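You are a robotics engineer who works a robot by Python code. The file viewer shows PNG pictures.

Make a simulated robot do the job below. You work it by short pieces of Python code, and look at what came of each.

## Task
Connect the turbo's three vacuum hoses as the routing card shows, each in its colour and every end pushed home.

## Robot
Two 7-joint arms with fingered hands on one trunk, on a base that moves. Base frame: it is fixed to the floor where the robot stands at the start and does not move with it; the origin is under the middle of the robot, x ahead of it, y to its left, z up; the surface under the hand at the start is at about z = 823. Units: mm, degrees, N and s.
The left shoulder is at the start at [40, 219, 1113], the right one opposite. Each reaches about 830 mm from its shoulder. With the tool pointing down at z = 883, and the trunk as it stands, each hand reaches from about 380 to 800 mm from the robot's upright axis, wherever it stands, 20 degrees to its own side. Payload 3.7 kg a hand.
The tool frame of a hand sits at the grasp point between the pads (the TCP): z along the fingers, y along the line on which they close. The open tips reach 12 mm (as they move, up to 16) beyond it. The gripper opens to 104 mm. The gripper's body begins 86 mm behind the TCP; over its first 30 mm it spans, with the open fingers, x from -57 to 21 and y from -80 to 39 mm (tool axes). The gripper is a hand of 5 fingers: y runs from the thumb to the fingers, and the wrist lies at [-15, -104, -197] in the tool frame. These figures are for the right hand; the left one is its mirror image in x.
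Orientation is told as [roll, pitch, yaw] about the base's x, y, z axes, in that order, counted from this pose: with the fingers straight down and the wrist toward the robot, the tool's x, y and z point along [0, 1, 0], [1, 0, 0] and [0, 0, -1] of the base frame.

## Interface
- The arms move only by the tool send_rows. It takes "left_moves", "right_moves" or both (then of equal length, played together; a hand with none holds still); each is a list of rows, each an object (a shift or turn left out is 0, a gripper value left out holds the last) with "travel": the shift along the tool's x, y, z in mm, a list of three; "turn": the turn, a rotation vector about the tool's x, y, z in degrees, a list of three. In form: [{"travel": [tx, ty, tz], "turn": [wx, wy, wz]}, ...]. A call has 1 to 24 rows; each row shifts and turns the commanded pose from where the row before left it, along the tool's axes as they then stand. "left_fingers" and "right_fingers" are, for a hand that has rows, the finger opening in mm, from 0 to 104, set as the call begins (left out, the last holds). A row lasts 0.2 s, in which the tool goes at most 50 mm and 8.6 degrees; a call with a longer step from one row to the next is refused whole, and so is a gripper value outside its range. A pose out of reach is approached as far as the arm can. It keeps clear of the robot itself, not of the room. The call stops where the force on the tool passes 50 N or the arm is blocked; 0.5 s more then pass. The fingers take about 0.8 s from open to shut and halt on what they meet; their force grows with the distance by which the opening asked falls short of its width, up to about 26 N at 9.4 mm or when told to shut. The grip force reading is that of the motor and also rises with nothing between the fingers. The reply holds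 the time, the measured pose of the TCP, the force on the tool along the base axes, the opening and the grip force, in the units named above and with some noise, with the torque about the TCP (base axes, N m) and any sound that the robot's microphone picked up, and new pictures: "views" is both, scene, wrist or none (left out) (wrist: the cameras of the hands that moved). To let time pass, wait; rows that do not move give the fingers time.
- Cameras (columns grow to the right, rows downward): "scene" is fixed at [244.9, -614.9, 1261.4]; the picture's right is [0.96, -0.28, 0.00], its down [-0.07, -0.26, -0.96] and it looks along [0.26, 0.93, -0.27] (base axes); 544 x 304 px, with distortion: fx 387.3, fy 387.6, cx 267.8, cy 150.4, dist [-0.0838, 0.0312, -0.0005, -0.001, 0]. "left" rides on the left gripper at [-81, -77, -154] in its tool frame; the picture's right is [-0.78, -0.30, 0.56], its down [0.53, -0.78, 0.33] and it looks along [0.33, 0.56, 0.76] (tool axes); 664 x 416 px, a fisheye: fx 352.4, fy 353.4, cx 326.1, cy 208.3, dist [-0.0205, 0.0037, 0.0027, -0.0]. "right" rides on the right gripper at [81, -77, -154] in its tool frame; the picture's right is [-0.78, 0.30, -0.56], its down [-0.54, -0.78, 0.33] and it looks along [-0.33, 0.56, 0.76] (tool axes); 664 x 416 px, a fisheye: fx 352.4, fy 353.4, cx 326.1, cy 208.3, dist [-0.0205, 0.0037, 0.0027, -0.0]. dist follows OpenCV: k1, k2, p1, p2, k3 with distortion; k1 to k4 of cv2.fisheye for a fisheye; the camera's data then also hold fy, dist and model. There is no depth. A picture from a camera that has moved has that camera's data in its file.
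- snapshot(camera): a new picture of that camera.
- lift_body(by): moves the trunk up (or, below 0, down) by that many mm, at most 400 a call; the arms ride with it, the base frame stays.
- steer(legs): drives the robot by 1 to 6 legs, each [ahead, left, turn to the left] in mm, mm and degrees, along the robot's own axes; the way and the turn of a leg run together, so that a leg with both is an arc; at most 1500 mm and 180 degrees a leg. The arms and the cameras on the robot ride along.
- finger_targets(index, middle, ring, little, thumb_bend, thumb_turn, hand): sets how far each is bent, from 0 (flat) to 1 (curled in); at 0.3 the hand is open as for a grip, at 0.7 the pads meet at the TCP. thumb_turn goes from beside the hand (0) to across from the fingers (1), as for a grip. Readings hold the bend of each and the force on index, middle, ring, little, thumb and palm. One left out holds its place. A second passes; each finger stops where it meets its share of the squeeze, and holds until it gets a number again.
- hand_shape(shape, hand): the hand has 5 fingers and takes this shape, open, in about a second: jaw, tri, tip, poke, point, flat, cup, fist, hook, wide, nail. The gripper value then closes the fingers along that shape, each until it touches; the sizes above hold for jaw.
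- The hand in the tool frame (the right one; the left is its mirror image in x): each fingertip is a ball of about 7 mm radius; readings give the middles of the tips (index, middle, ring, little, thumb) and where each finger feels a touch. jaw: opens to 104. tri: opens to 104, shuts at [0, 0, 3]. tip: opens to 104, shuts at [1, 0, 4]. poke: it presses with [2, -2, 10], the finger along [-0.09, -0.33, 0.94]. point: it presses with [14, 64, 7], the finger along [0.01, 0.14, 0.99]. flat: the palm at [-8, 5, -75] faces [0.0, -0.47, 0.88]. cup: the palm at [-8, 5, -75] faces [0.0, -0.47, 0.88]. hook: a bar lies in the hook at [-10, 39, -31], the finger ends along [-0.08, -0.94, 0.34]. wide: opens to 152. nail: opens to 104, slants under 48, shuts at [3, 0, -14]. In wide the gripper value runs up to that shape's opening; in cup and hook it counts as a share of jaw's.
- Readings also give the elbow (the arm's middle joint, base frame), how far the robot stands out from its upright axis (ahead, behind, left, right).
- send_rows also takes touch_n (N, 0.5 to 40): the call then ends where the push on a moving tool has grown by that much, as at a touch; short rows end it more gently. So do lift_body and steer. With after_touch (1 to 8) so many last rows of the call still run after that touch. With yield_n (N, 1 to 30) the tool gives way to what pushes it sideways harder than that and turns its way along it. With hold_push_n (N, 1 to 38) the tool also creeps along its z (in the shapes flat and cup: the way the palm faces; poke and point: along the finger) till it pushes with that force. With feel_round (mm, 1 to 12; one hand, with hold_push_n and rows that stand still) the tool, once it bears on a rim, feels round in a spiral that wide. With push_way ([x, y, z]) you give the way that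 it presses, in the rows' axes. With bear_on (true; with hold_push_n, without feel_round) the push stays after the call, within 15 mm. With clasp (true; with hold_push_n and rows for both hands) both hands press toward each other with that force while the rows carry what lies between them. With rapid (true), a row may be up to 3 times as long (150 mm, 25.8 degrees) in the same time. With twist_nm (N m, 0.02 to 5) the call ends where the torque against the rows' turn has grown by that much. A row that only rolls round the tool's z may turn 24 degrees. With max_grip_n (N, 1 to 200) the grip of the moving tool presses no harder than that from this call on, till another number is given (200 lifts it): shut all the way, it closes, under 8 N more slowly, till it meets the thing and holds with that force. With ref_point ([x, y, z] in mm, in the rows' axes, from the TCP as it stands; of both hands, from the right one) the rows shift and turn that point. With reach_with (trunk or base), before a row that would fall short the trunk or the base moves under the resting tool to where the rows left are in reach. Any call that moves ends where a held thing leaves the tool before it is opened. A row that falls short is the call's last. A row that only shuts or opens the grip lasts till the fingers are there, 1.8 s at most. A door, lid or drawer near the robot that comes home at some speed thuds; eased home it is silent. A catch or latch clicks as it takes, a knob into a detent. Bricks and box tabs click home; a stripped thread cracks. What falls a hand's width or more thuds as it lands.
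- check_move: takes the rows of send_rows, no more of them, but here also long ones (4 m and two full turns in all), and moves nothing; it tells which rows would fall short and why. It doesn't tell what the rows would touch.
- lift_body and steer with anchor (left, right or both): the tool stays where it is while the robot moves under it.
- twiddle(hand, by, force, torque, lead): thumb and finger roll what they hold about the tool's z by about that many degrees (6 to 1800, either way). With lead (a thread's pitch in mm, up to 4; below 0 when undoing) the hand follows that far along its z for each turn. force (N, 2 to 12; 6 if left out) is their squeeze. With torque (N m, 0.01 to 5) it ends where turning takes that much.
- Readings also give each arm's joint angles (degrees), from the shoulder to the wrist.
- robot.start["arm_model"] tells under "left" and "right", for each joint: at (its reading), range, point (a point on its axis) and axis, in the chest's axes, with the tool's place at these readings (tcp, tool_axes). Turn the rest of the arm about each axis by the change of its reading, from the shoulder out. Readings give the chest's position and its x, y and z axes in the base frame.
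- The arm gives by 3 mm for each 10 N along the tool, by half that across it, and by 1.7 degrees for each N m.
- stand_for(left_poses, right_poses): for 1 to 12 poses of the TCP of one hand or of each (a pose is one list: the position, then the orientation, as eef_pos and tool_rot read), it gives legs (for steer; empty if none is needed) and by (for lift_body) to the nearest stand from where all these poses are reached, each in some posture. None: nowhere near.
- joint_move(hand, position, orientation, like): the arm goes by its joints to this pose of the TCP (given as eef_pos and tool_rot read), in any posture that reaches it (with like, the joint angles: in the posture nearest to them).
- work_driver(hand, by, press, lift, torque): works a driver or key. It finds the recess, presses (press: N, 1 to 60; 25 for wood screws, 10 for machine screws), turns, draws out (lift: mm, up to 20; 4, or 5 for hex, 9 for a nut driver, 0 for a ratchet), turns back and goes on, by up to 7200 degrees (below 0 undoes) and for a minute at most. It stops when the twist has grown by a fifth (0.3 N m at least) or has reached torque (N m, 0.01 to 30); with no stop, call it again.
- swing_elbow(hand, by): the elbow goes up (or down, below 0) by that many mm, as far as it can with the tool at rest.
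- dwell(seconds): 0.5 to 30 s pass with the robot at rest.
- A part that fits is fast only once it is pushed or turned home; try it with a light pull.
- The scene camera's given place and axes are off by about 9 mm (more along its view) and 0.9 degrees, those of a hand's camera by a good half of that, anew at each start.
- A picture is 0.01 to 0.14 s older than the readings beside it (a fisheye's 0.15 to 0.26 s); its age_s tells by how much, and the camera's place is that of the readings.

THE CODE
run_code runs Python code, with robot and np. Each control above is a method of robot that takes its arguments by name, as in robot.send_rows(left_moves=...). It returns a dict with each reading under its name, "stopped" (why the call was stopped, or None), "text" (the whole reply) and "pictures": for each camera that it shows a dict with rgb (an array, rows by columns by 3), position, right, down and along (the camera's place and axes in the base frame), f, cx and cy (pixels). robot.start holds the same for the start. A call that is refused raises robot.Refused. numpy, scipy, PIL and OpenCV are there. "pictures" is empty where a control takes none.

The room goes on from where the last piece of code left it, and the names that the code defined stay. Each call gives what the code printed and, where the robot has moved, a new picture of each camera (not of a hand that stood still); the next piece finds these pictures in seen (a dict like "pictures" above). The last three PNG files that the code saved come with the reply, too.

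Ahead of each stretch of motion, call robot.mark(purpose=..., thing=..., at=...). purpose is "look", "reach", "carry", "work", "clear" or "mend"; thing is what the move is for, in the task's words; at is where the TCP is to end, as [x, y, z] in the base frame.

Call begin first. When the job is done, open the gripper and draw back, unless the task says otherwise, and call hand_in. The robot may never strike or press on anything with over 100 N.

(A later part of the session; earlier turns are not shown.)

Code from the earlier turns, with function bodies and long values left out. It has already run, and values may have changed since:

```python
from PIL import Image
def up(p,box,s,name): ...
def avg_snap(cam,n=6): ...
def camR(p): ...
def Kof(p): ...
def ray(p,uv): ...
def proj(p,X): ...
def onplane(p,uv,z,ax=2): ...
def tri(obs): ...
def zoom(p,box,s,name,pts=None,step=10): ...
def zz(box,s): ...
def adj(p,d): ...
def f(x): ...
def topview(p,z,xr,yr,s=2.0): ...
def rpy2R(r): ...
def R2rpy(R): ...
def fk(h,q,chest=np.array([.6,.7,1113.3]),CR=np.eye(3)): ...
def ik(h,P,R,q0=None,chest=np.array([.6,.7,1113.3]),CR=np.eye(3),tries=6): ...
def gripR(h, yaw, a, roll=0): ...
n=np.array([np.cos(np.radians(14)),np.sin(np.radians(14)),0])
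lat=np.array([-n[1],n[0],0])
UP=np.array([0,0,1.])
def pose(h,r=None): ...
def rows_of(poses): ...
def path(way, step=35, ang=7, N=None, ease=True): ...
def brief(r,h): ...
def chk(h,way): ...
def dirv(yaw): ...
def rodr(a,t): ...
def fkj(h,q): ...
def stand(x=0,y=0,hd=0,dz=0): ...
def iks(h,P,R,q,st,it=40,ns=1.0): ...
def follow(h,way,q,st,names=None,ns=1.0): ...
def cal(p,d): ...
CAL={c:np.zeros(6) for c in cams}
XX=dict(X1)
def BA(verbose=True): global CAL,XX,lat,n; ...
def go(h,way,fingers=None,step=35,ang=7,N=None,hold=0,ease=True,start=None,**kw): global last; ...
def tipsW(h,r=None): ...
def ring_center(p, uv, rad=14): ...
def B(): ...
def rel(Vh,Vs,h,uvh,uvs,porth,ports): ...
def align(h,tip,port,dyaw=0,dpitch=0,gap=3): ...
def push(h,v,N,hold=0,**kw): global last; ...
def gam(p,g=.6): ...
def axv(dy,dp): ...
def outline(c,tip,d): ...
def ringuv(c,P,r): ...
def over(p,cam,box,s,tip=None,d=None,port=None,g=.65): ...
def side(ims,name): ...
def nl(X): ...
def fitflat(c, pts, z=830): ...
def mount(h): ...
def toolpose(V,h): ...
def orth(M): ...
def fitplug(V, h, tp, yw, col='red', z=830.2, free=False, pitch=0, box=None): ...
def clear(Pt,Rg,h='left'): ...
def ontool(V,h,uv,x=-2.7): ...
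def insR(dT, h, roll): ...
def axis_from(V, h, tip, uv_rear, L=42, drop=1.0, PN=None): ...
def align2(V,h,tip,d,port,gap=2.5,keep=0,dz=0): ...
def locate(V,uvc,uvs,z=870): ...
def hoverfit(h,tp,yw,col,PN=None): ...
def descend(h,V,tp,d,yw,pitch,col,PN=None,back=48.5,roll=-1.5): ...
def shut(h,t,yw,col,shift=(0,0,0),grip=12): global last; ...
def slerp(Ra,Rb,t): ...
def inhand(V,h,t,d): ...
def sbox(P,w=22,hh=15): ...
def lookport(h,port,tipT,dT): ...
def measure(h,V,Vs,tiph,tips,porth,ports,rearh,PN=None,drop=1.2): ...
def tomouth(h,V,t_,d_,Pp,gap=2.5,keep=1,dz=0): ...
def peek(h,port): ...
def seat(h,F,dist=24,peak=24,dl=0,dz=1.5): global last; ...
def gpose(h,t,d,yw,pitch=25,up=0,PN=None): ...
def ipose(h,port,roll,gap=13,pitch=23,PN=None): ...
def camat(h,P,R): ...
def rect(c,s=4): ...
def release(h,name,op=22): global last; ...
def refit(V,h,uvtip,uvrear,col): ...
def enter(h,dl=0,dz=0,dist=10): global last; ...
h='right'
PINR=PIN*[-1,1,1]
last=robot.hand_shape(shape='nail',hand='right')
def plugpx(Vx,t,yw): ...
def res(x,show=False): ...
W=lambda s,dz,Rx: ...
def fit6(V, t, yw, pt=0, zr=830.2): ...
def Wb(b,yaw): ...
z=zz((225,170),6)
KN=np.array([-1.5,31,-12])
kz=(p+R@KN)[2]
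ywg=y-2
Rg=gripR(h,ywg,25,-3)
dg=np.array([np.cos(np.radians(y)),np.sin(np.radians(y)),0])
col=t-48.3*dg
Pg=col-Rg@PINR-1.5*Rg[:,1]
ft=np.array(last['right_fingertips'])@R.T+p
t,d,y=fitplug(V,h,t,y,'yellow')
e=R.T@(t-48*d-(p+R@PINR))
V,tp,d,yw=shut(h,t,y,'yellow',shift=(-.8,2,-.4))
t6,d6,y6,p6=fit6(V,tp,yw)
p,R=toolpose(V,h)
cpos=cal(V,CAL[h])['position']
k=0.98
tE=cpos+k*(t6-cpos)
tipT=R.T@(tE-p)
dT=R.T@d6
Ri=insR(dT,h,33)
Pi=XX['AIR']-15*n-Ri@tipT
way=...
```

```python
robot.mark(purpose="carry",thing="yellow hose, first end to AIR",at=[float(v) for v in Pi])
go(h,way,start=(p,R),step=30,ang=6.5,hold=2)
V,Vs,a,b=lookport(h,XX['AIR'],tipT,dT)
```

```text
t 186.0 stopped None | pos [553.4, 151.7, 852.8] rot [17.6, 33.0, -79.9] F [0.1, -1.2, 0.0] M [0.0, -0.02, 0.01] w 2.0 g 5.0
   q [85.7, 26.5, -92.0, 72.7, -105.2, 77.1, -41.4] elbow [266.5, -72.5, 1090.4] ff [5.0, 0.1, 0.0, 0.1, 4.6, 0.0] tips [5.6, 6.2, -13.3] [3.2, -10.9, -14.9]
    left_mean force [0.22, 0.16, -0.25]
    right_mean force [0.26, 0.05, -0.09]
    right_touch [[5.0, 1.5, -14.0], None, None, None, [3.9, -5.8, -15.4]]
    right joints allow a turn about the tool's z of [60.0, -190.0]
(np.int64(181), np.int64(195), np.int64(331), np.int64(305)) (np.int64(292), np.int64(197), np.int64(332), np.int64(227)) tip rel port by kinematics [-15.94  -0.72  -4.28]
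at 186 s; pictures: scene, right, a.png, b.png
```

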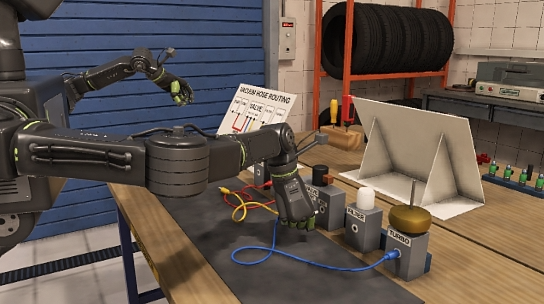

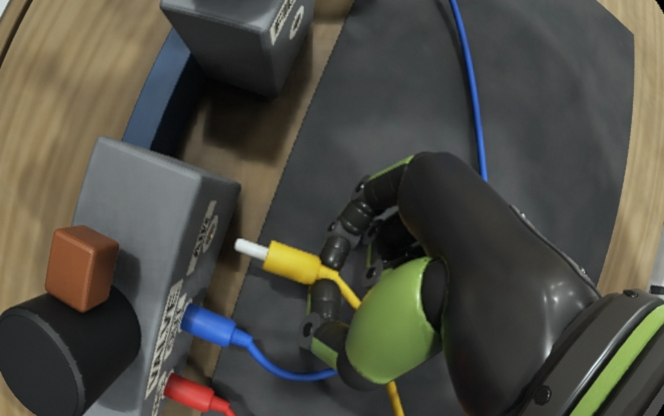

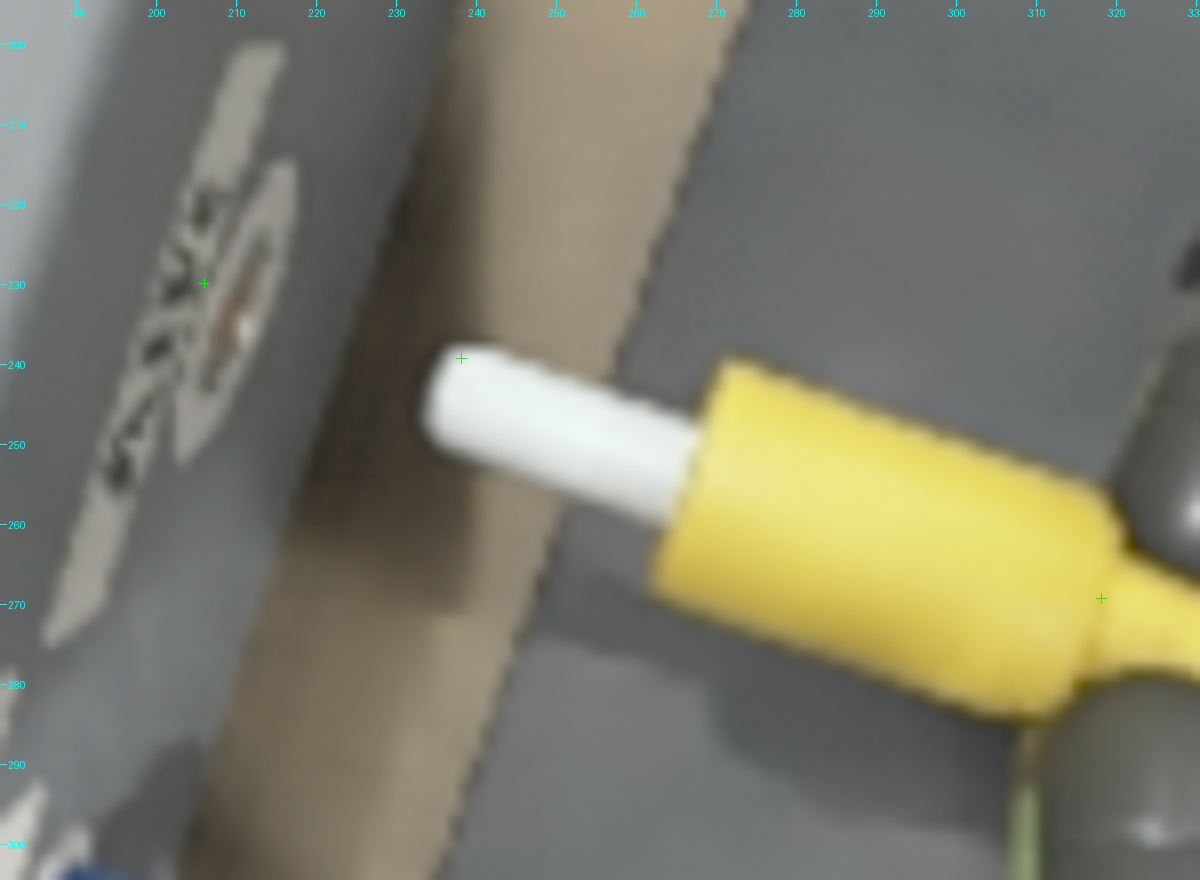

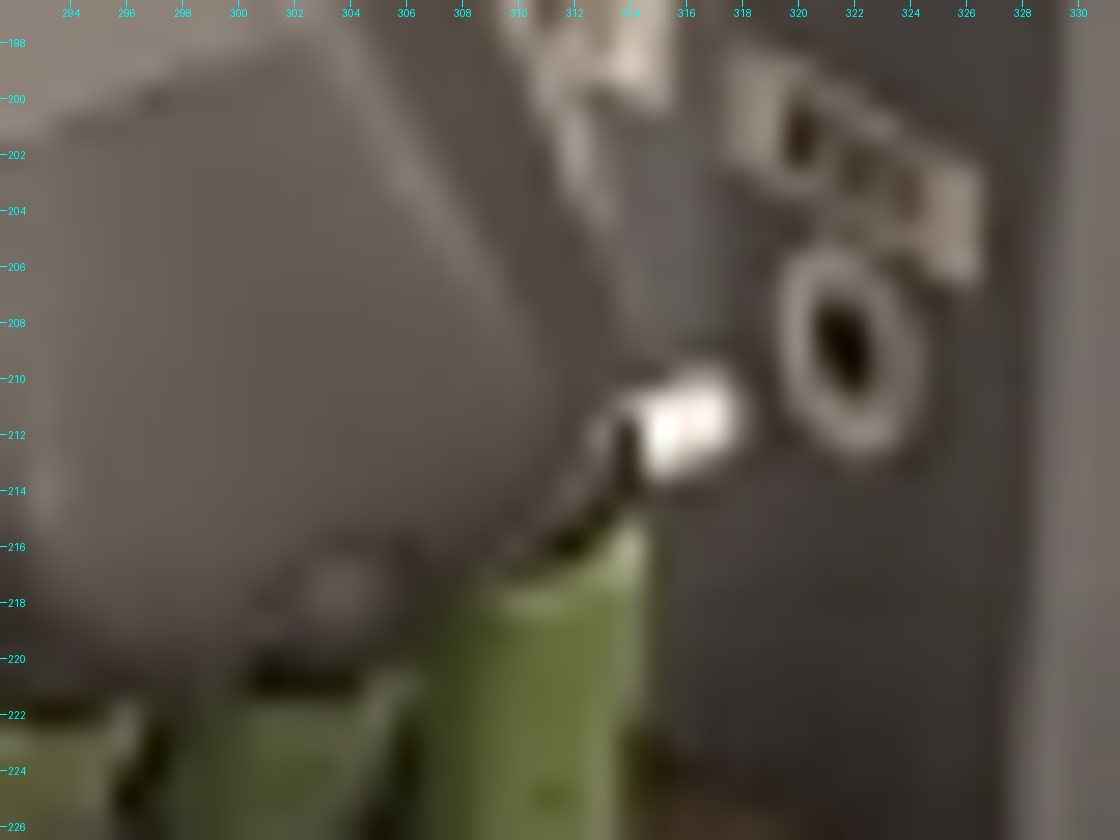

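```python
PN2=np.array([4.4,-2.2,-14.1])
Pp,t_,d_=measure(h,V,Vs,a(430,389),b(726,409),a(238,311),b(850,350),a(1090,612),PN=PN2,drop=0)
p,R=toolpose(V,h);print('tipT',R.T@(t_-p),'collar',R.T@(t_-48*d_-p), 'Pp-XX',B()@(Pp-XX['AIR']))
zoom(gam(Vs,.8),(195,160,345,270),8,'b.png')
```

```text
port [615.   158.17 870.19] [array([-1.6, -2.6]), array([-0.6, -0. ])]
  pt [602.68 155.83 867.41] rel [-12.52   0.73  -2.78] [array([-1.4, -2.4]), array([-0.6, -0. ])]
len 43.6 yaw 0.4 pitch 0.0
tipT [50.38 -4.47  1.73] collar [  5.32  -1.22 -14.48] Pp-XX [-1.35 -0.07  0.03]
at 186 s; pictures: a.png, b.png
```

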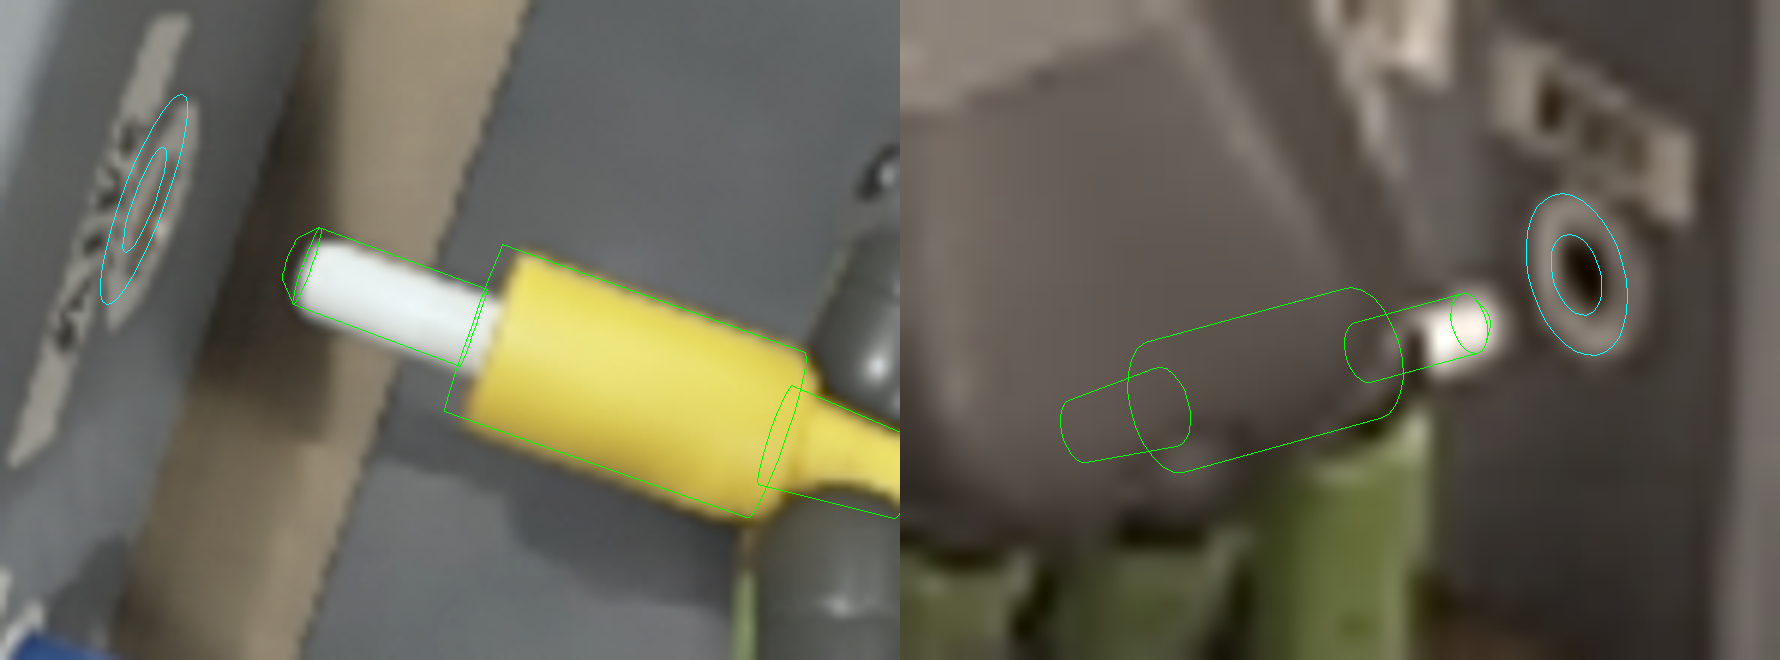

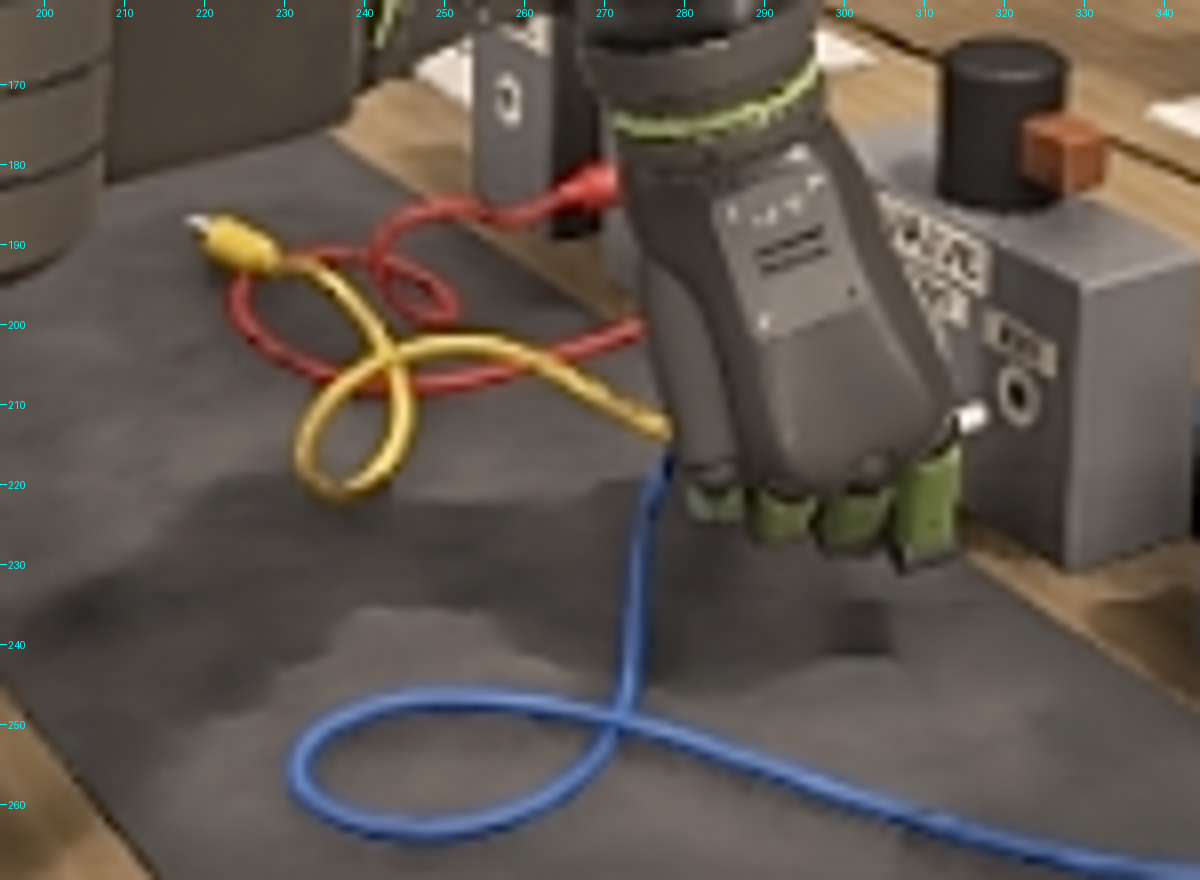

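```python
def snapscene(V,Vs,porth,ports):
    # shift the scene camera so that both rays meet at the port
    Ph_=onplane(cal(V,CAL[h]),porth,870.2);cs=cal(Vs,CAL['scene']);r=ray(cs,ports);v=Ph_-cs['position'];sh=v-r*(v@r)
    CAL['scene']=CAL['scene']+np.r_[camR(Vs).T@sh,0,0,0];print('scene shift',sh)
snapscene(V,Vs,a(238,311),b(850,350))
Pp,t_,d_=measure(h,V,Vs,a(430,389),b(726,409),a(238,311),b(850,350),a(1090,612),PN=PN2,drop=0)
p,R=toolpose(V,h);print('tipT',R.T@(t_-p),'collar',R.T@(t_-48*d_-p), 'Pp-XX',B()@(Pp-XX['AIR']))
Image.open('a.png').save('c.png')
robot.mark(purpose="work",thing="yellow hose, first end into AIR",at=[float(v) for v in pose(h)[0]+28*n+[0,0,3]])
V,Vs,a,b,tipT,dT=tomouth(h,V,t_,d_,Pp,gap=3,keep=1)
```

```text
scene shift [-2.68  1.22 -0.07]
port [613.64 158.75 870.2 ] [array([ 0., -0.]), array([-0., -0.])]
  pt [601.36 156.49 867.28] rel [-12.47   0.79  -2.92] [array([0.1, 0.2]), array([0.1, 0. ])]
len 42.5 yaw 1.7 pitch -0.1
tipT [49.07 -5.13  1.94] collar [  4.31  -1.04 -14.91] Pp-XX [-2.52  0.83  0.04]
t 187.1 stopped None | pos [563.6, 155.5, 855.6] rot [19.2, 33.1, -80.3] F [0.8, -0.7, 0.5] M [-0.01, 0.01, -0.02] w 2.0 g 5.4
   q [85.9, 25.4, -91.8, 71.3, -106.1, 76.4, -40.1] elbow [267.2, -69.8, 1093.5] ff [4.9, 0.0, 0.0, 0.1, 4.6, 0.0] tips [5.6, 6.2, -13.3] [3.2, -10.9, -14.9]
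    left_mean force [0.16, 0.1, 0.06]
    right_mean force [0.51, 0.46, -0.37]
    right_touch [[4.4, 2.0, -14.1], None, None, None, [3.9, -6.4, -15.3]]
    right joints allow a turn about the tool's z of [50.0, -190.0]
by camera place [-2.64  1.16  1.77]
at 187 s; pictures: scene, right, c.png, a.png, b.png
```

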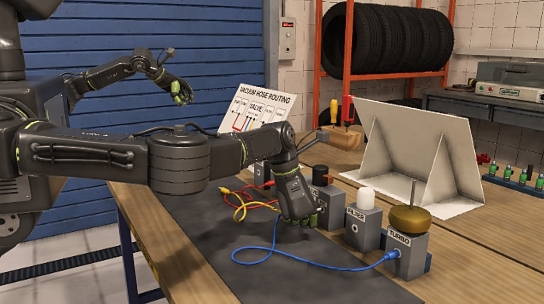

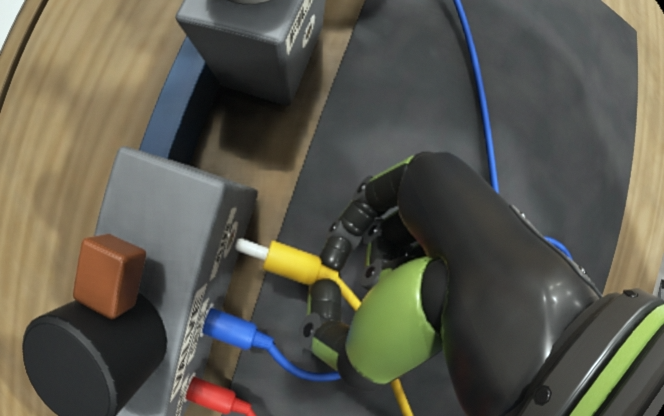

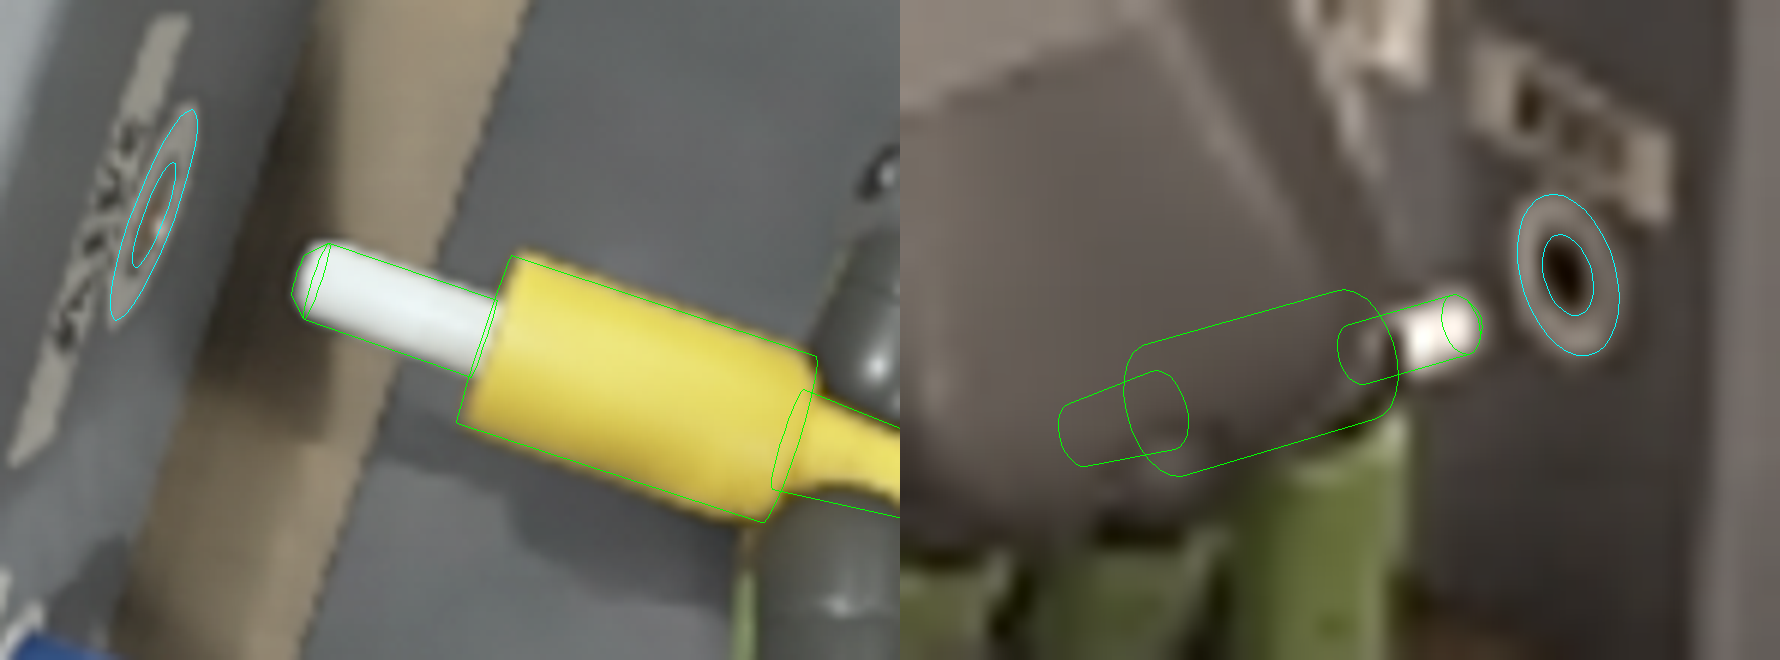

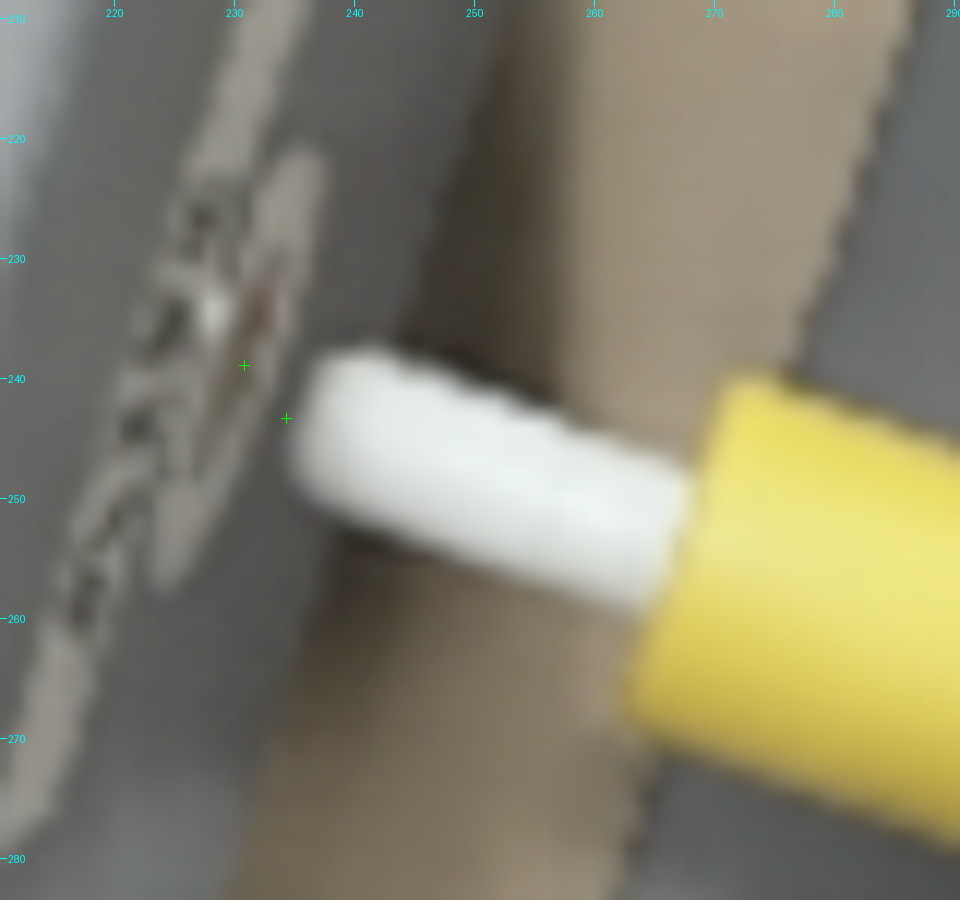

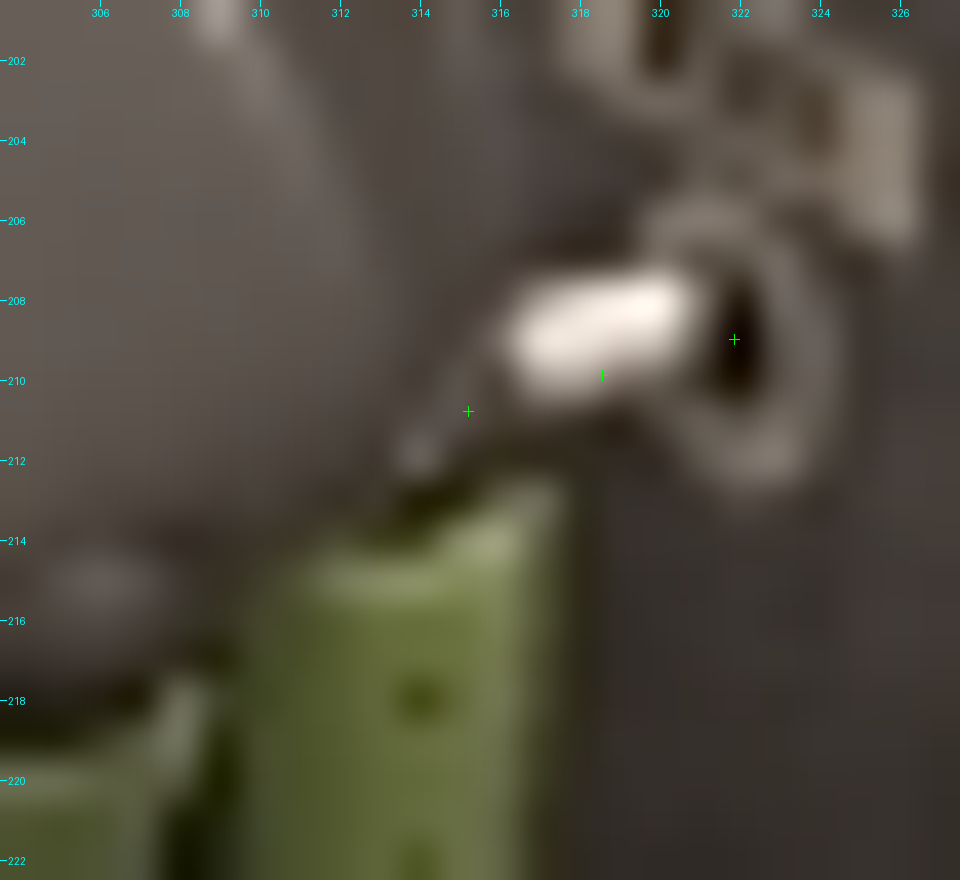

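```python
Pp2,(t2,)=rel(V,Vs,h,[a(303,425)],[b(680,310)],a(238,368),b(734,340));e=B()@(t2-Pp2);print(e)
```

```text
port [613.79 159.04 870.06] [array([0., 0.]), array([0., 0.])]
  pt [610.04 158.95 872.56] rel [-3.65  0.82  2.5 ] [array([-0., -0.]), array([-0., -0.])]
[-3.65  0.82  2.5 ]
at 187 s; pictures: none, as the robot has not moved
```

```python
ok,F=enter(h,-.8,-2.0,dist=11);print(ok)
V,Vs=peek(h,XX['AIR'])
```

```text
t 189.4 stopped None | pos [573.9, 156.8, 853.7] rot [19.1, 33.0, -80.4] F [-3.5, -0.9, -0.5] M [0.04, -0.03, 0.02] w 2.5 g 11.6
   q [85.6, 23.4, -91.7, 67.1, -105.7, 75.9, -42.2] elbow [271.5, -59.7, 1088.6] ff [7.5, 0.1, 0.1, 0.0, 6.4, 0.0] tips [3.7, 7.3, -12.9] [2.4, -11.2, -15.2]
    right_touch [[5.3, 1.8, -13.8], None, None, None, [3.0, -5.2, -15.4]]
    right joints allow a turn about the tool's z of [40.0, -180.0]
moved [10.31 -1.24 -1.9 ] F [-3.61 -0.02 -0.5 ]
True
at 189 s; pictures: scene, right, a.png
```

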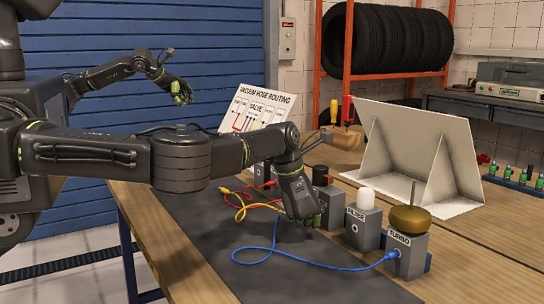

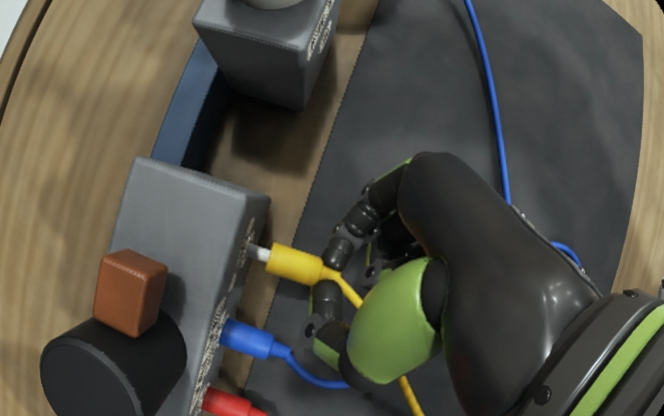

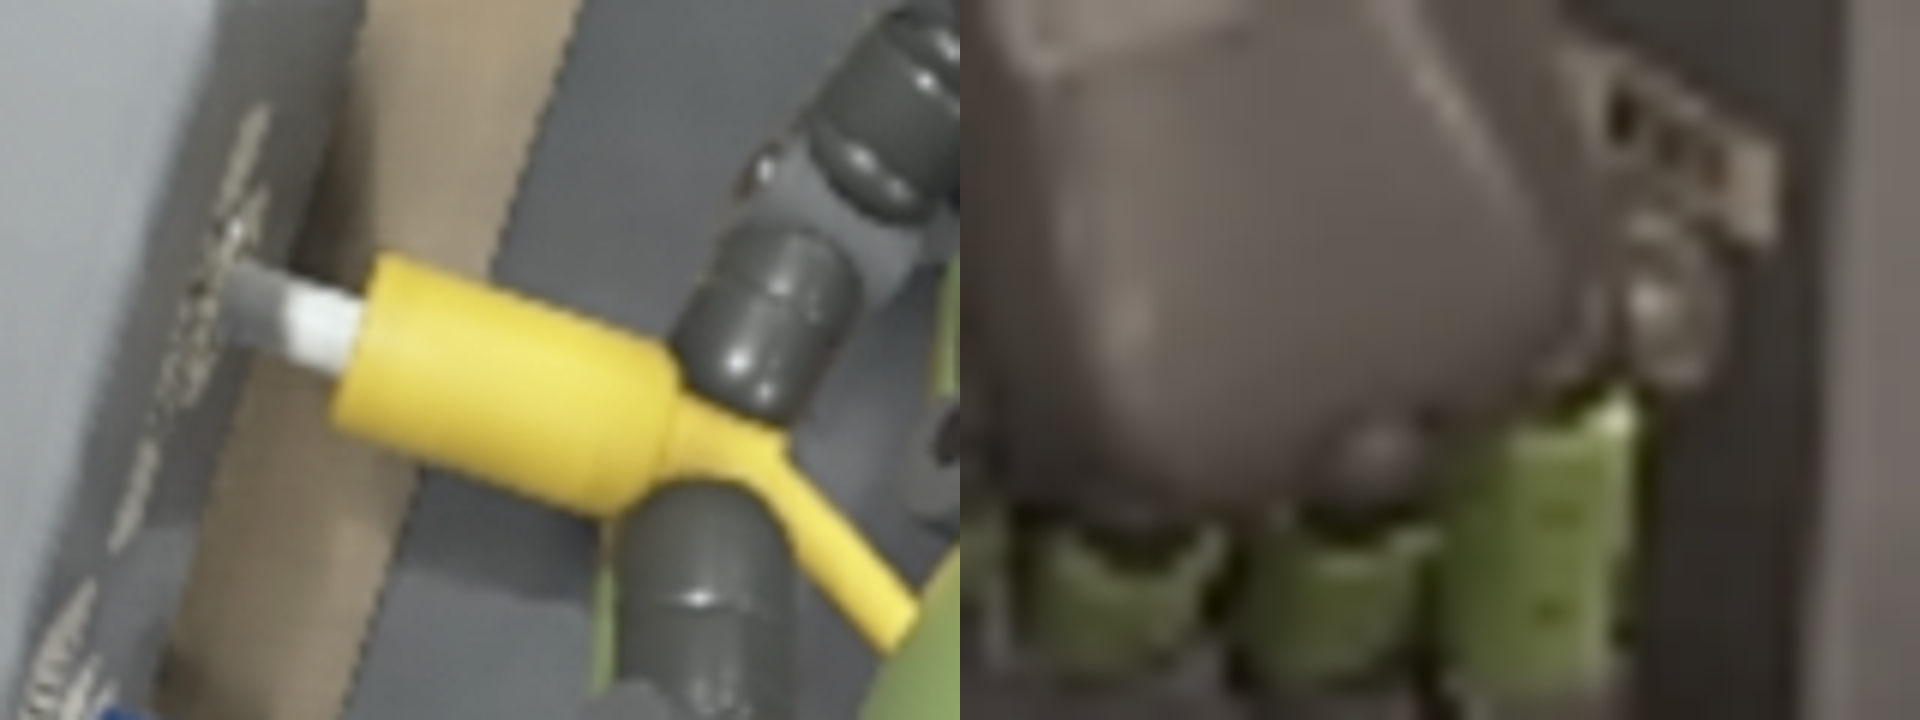

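```python
hd,F=seat(h,F,dist=23,peak=25,dl=.2*F[1],dz=1.8+.2*F[2]);print(hd)
V,Vs=peek(h,XX['AIR'])
```

```text
t 192.0 stopped stopped in row 10 (right hand): the force on the tool changed by as much as was asked; the commanded pose now lies on the row's line, as far along as the tool got | pos [580.1, 159.8, 852.8] rot [18.5, 32.9, -81.3] F [-8.8, -1.3, -0.1] M [0.05, -0.06, -0.15] w 2.4 g 11.4
   q [85.6, 21.3, -91.6, 63.3, -105.2, 76.2, -43.6] elbow [277.3, -45.2, 1089.6] ff [14.3, 0.0, 0.0, 0.0, 9.0, 0.1] tips [5.0, 6.6, -12.8] [0.9, -9.1, -17.7]
    right_touch [[6.6, 3.4, -14.2], None, None, None, [1.7, -4.3, -17.1]]
    right joints allow a turn about the tool's z of [40.0, -170.0]
    stopped in row 10 (right hand) the force on the tool changed by as much as was asked; the commanded pose now lies on the row's line, as far along as the tool got
moved [ 6.74  1.4  -0.9 ] F [-8.85  0.88 -0.1 ]
None
at 192 s; pictures: scene, right, a.png
```

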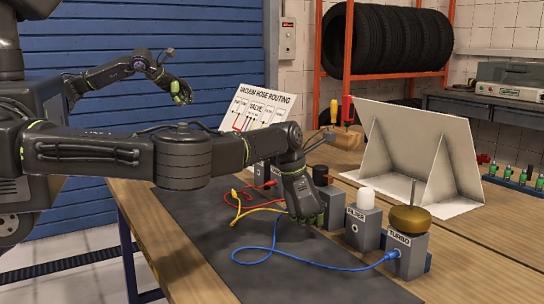

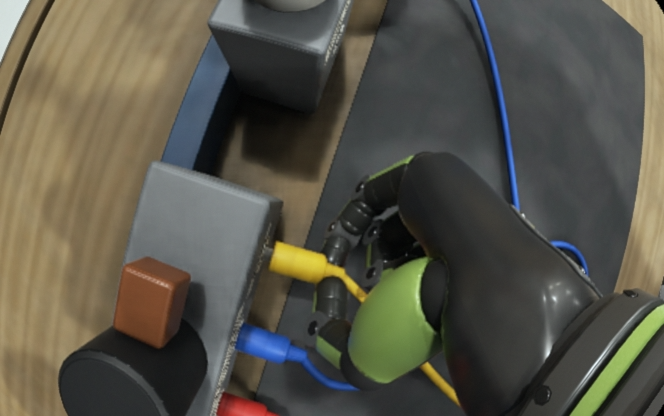

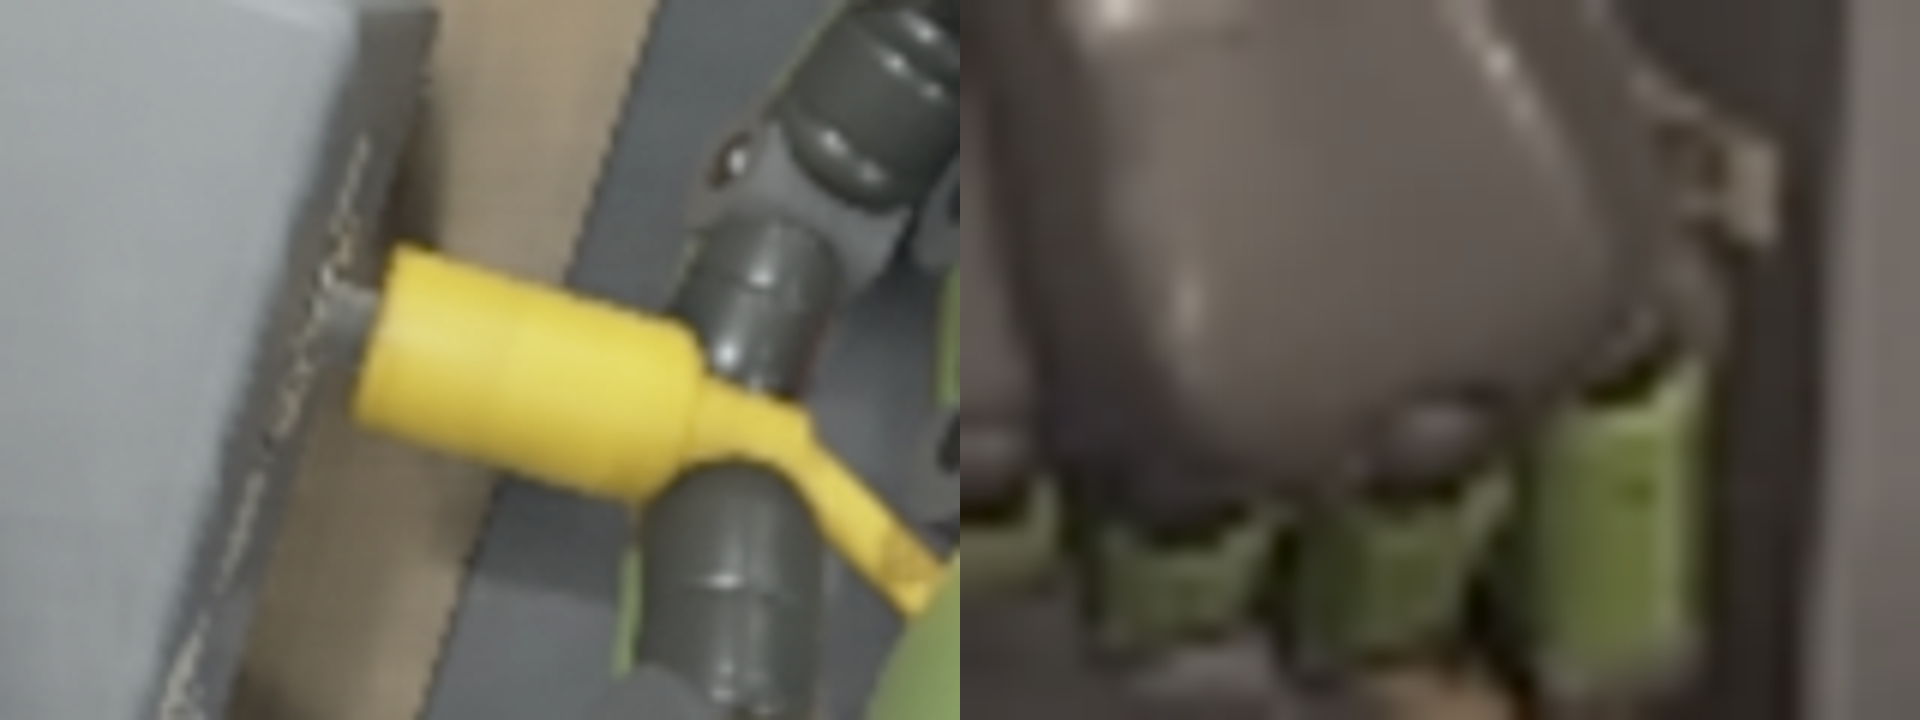

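```python
V=avg_snap(h,8);p,R=toolpose(V,h);c=cal(V,CAL[h])
zoom(gam(V,.7),(245,215,365,305),10,'a.png',step=5)
tc=np.array([last['right_touch'][0],last['right_touch'][4]]);ft=np.array(last['right_fingertips'])[[0,4]]
print('touch',[B()@(p+R@x-Pp2) for x in tc]);print('tips',[B()@(p+R@x-Pp2) for x in ft])
z=zz((210,200),6)
for nm,uv in dict(port=z(318,318),front=z(378,333),rear=z(680,410),colend=z(800,440)).items(): print(nm,B()@(onplane(c,uv,870.2)-Pp2))
print(B()@(c['position']-Pp2))
```

```text
touch [array([-30.22,  -4.06,  -3.72]), array([-35.18,   2.27,   1.47])]
tips [array([-31.45,  -5.64,  -7.  ]), array([-35.75,   6.21,   4.33])]
port [ 1.21 -0.73  0.14]
front [-3.76 -1.13  0.14]
rear [-28.85  -2.76   0.14]
colend [-38.98  -3.35   0.14]
[ -8.01 -30.26 168.38]
at 192 s; pictures: a.png
```

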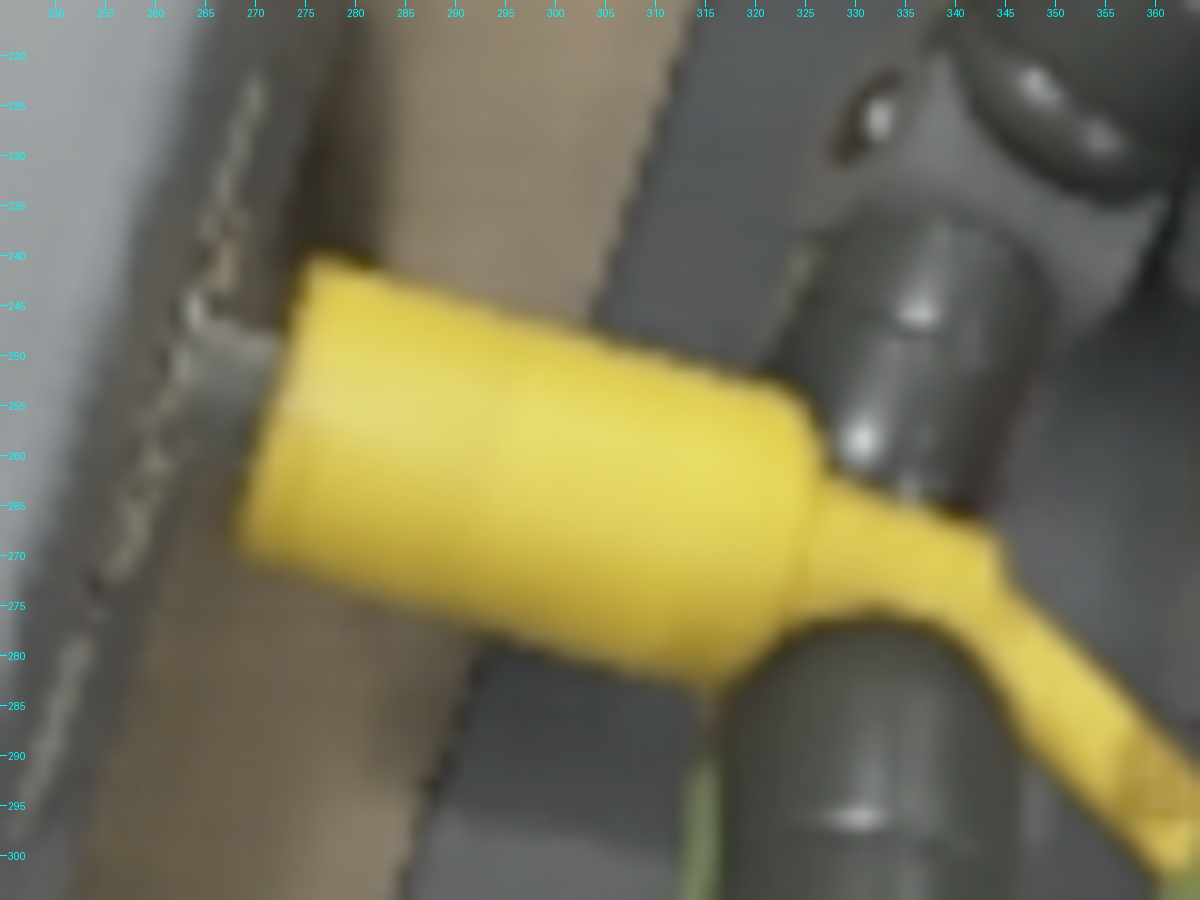

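```python
p,R=pose(h)
robot.mark(purpose="mend",thing="yellow hose, first end in AIR",at=[float(v) for v in p-1*n+[0,0,1]])
last=robot.send_rows(right_moves=[dict(travel=[float(v) for v in R.T@(-3.2*n)]),dict(travel=[0,0,0]),dict(travel=[0,0,0])],right_fingers=11);brief(last,h)
V=avg_snap(h,8);p,R=toolpose(V,h);c=cal(V,CAL[h])
zoom(gam(V,.7),(245,215,365,305),10,'a.png',step=5)
ft=np.array(last['right_fingertips'])[[0,4]];print('tips',[B()@(p+R@x-Pp2) for x in ft])
```

```text
t 193.7 stopped None | pos [579.8, 159.5, 853.1] rot [19.4, 33.0, -80.4] F [-0.7, -0.1, 0.4] M [0.02, -0.01, 0.0] w 12.1 g 0.0
   q [85.6, 22.2, -91.6, 64.9, -105.6, 75.6, -43.2] elbow [273.4, -51.1, 1089.0] ff [0.1, 0.0, 0.0, 0.0, 0.0, 0.0] tips [2.7, 12.9, -13.9] [2.9, -14.7, -14.8]
    left_mean force [0.14, 0.15, 0.07]
    right_mean force [-0.7, -0.24, 0.02]
    right joints allow a turn about the tool's z of [40.0, -170.0]
tips [array([-35.48, -11.3 ,  -9.72]), array([-33.71,  11.26,   6.11])]
at 194 s; pictures: scene, right, a.png
```

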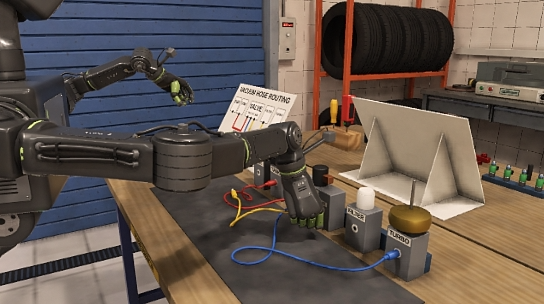

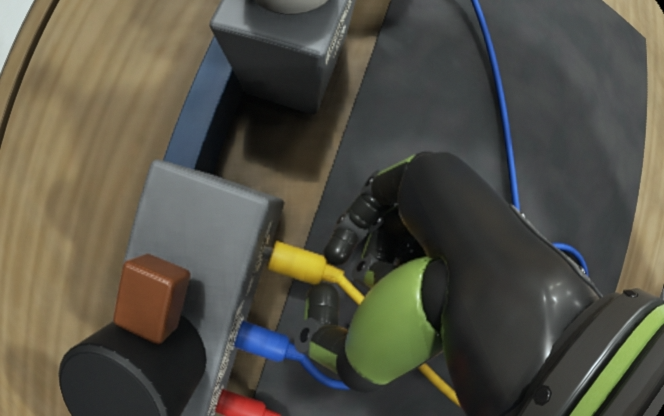

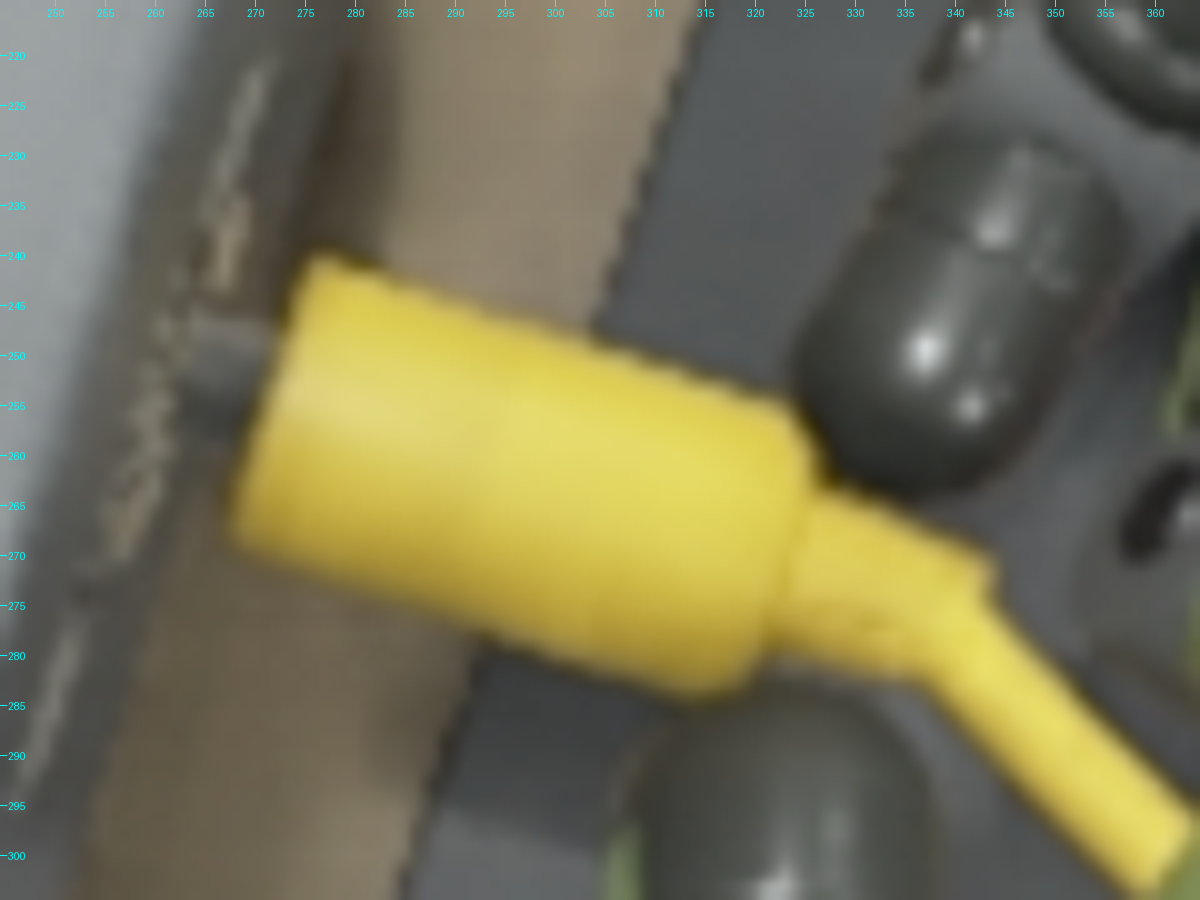

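```python
z=zz((245,215),10)
for nm,uv in dict(port=z(175,372),front=z(272,398),rear=z(785,550),colend=z(965,620)).items(): print(nm,B()@(onplane(c,uv,869.5)-Pp2))
p,R=pose(h);mv=-.8*n-1.6*lat+2.4*UP
last=robot.send_rows(right_moves=[dict(travel=[float(v) for v in R.T@mv])]+[dict(travel=[0,0,0])]*5,right_fingers=0,max_grip_n=12);brief(last,h)
V=avg_snap(h,8);p,R=toolpose(V,h);c=cal(V,CAL[h])
zoom(gam(V,.7),(245,215,365,305),10,'a.png',step=5)
ft=np.array(last['right_fingertips'])[[0,4]];print('tips',[B()@(p+R@x-Pp2) for x in ft])
print('touch',[B()@(p+R@np.array(x)-Pp2) for x in (last['right_touch'][0],last['right_touch'][4]) if x is not None], 'F',B()@last['right_mean force'])
```

```text
port [ 0.49 -0.95 -0.56]
front [-4.4  -1.31 -0.56]
rear [-30.49  -2.26  -0.56]
colend [-40.07  -1.68  -0.56]
t 195.4 stopped None | pos [579.5, 156.9, 855.8] rot [19.2, 33.2, -80.4] F [-0.4, 0.2, 0.3] M [0.01, 0.04, 0.0] w 2.8 g 11.5
   q [85.8, 22.6, -91.5, 65.4, -105.5, 75.9, -43.2] elbow [276.4, -54.8, 1091.2] ff [8.4, 0.0, 0.0, 0.0, 8.2, 0.1] tips [3.5, 6.9, -14.3] [2.7, -11.3, -15.1]
    left_mean force [0.12, 0.0, 0.17]
    right_mean force [-0.52, 0.95, -0.05]
    right_touch [[3.6, 2.7, -15.1], None, None, None, [5.2, -5.9, -12.9]]
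    right joints allow a turn about the tool's z of [40.0, -180.0]
tips [array([-35.51,  -7.46,  -3.85]), array([-35.32,   7.57,   6.48])]
touch [array([-35.43,  -4.37,  -0.9 ]), array([-32.55,   3.49,   2.48])] F [-0.27  1.05 -0.05]
at 195 s; pictures: scene, right, a.png
```

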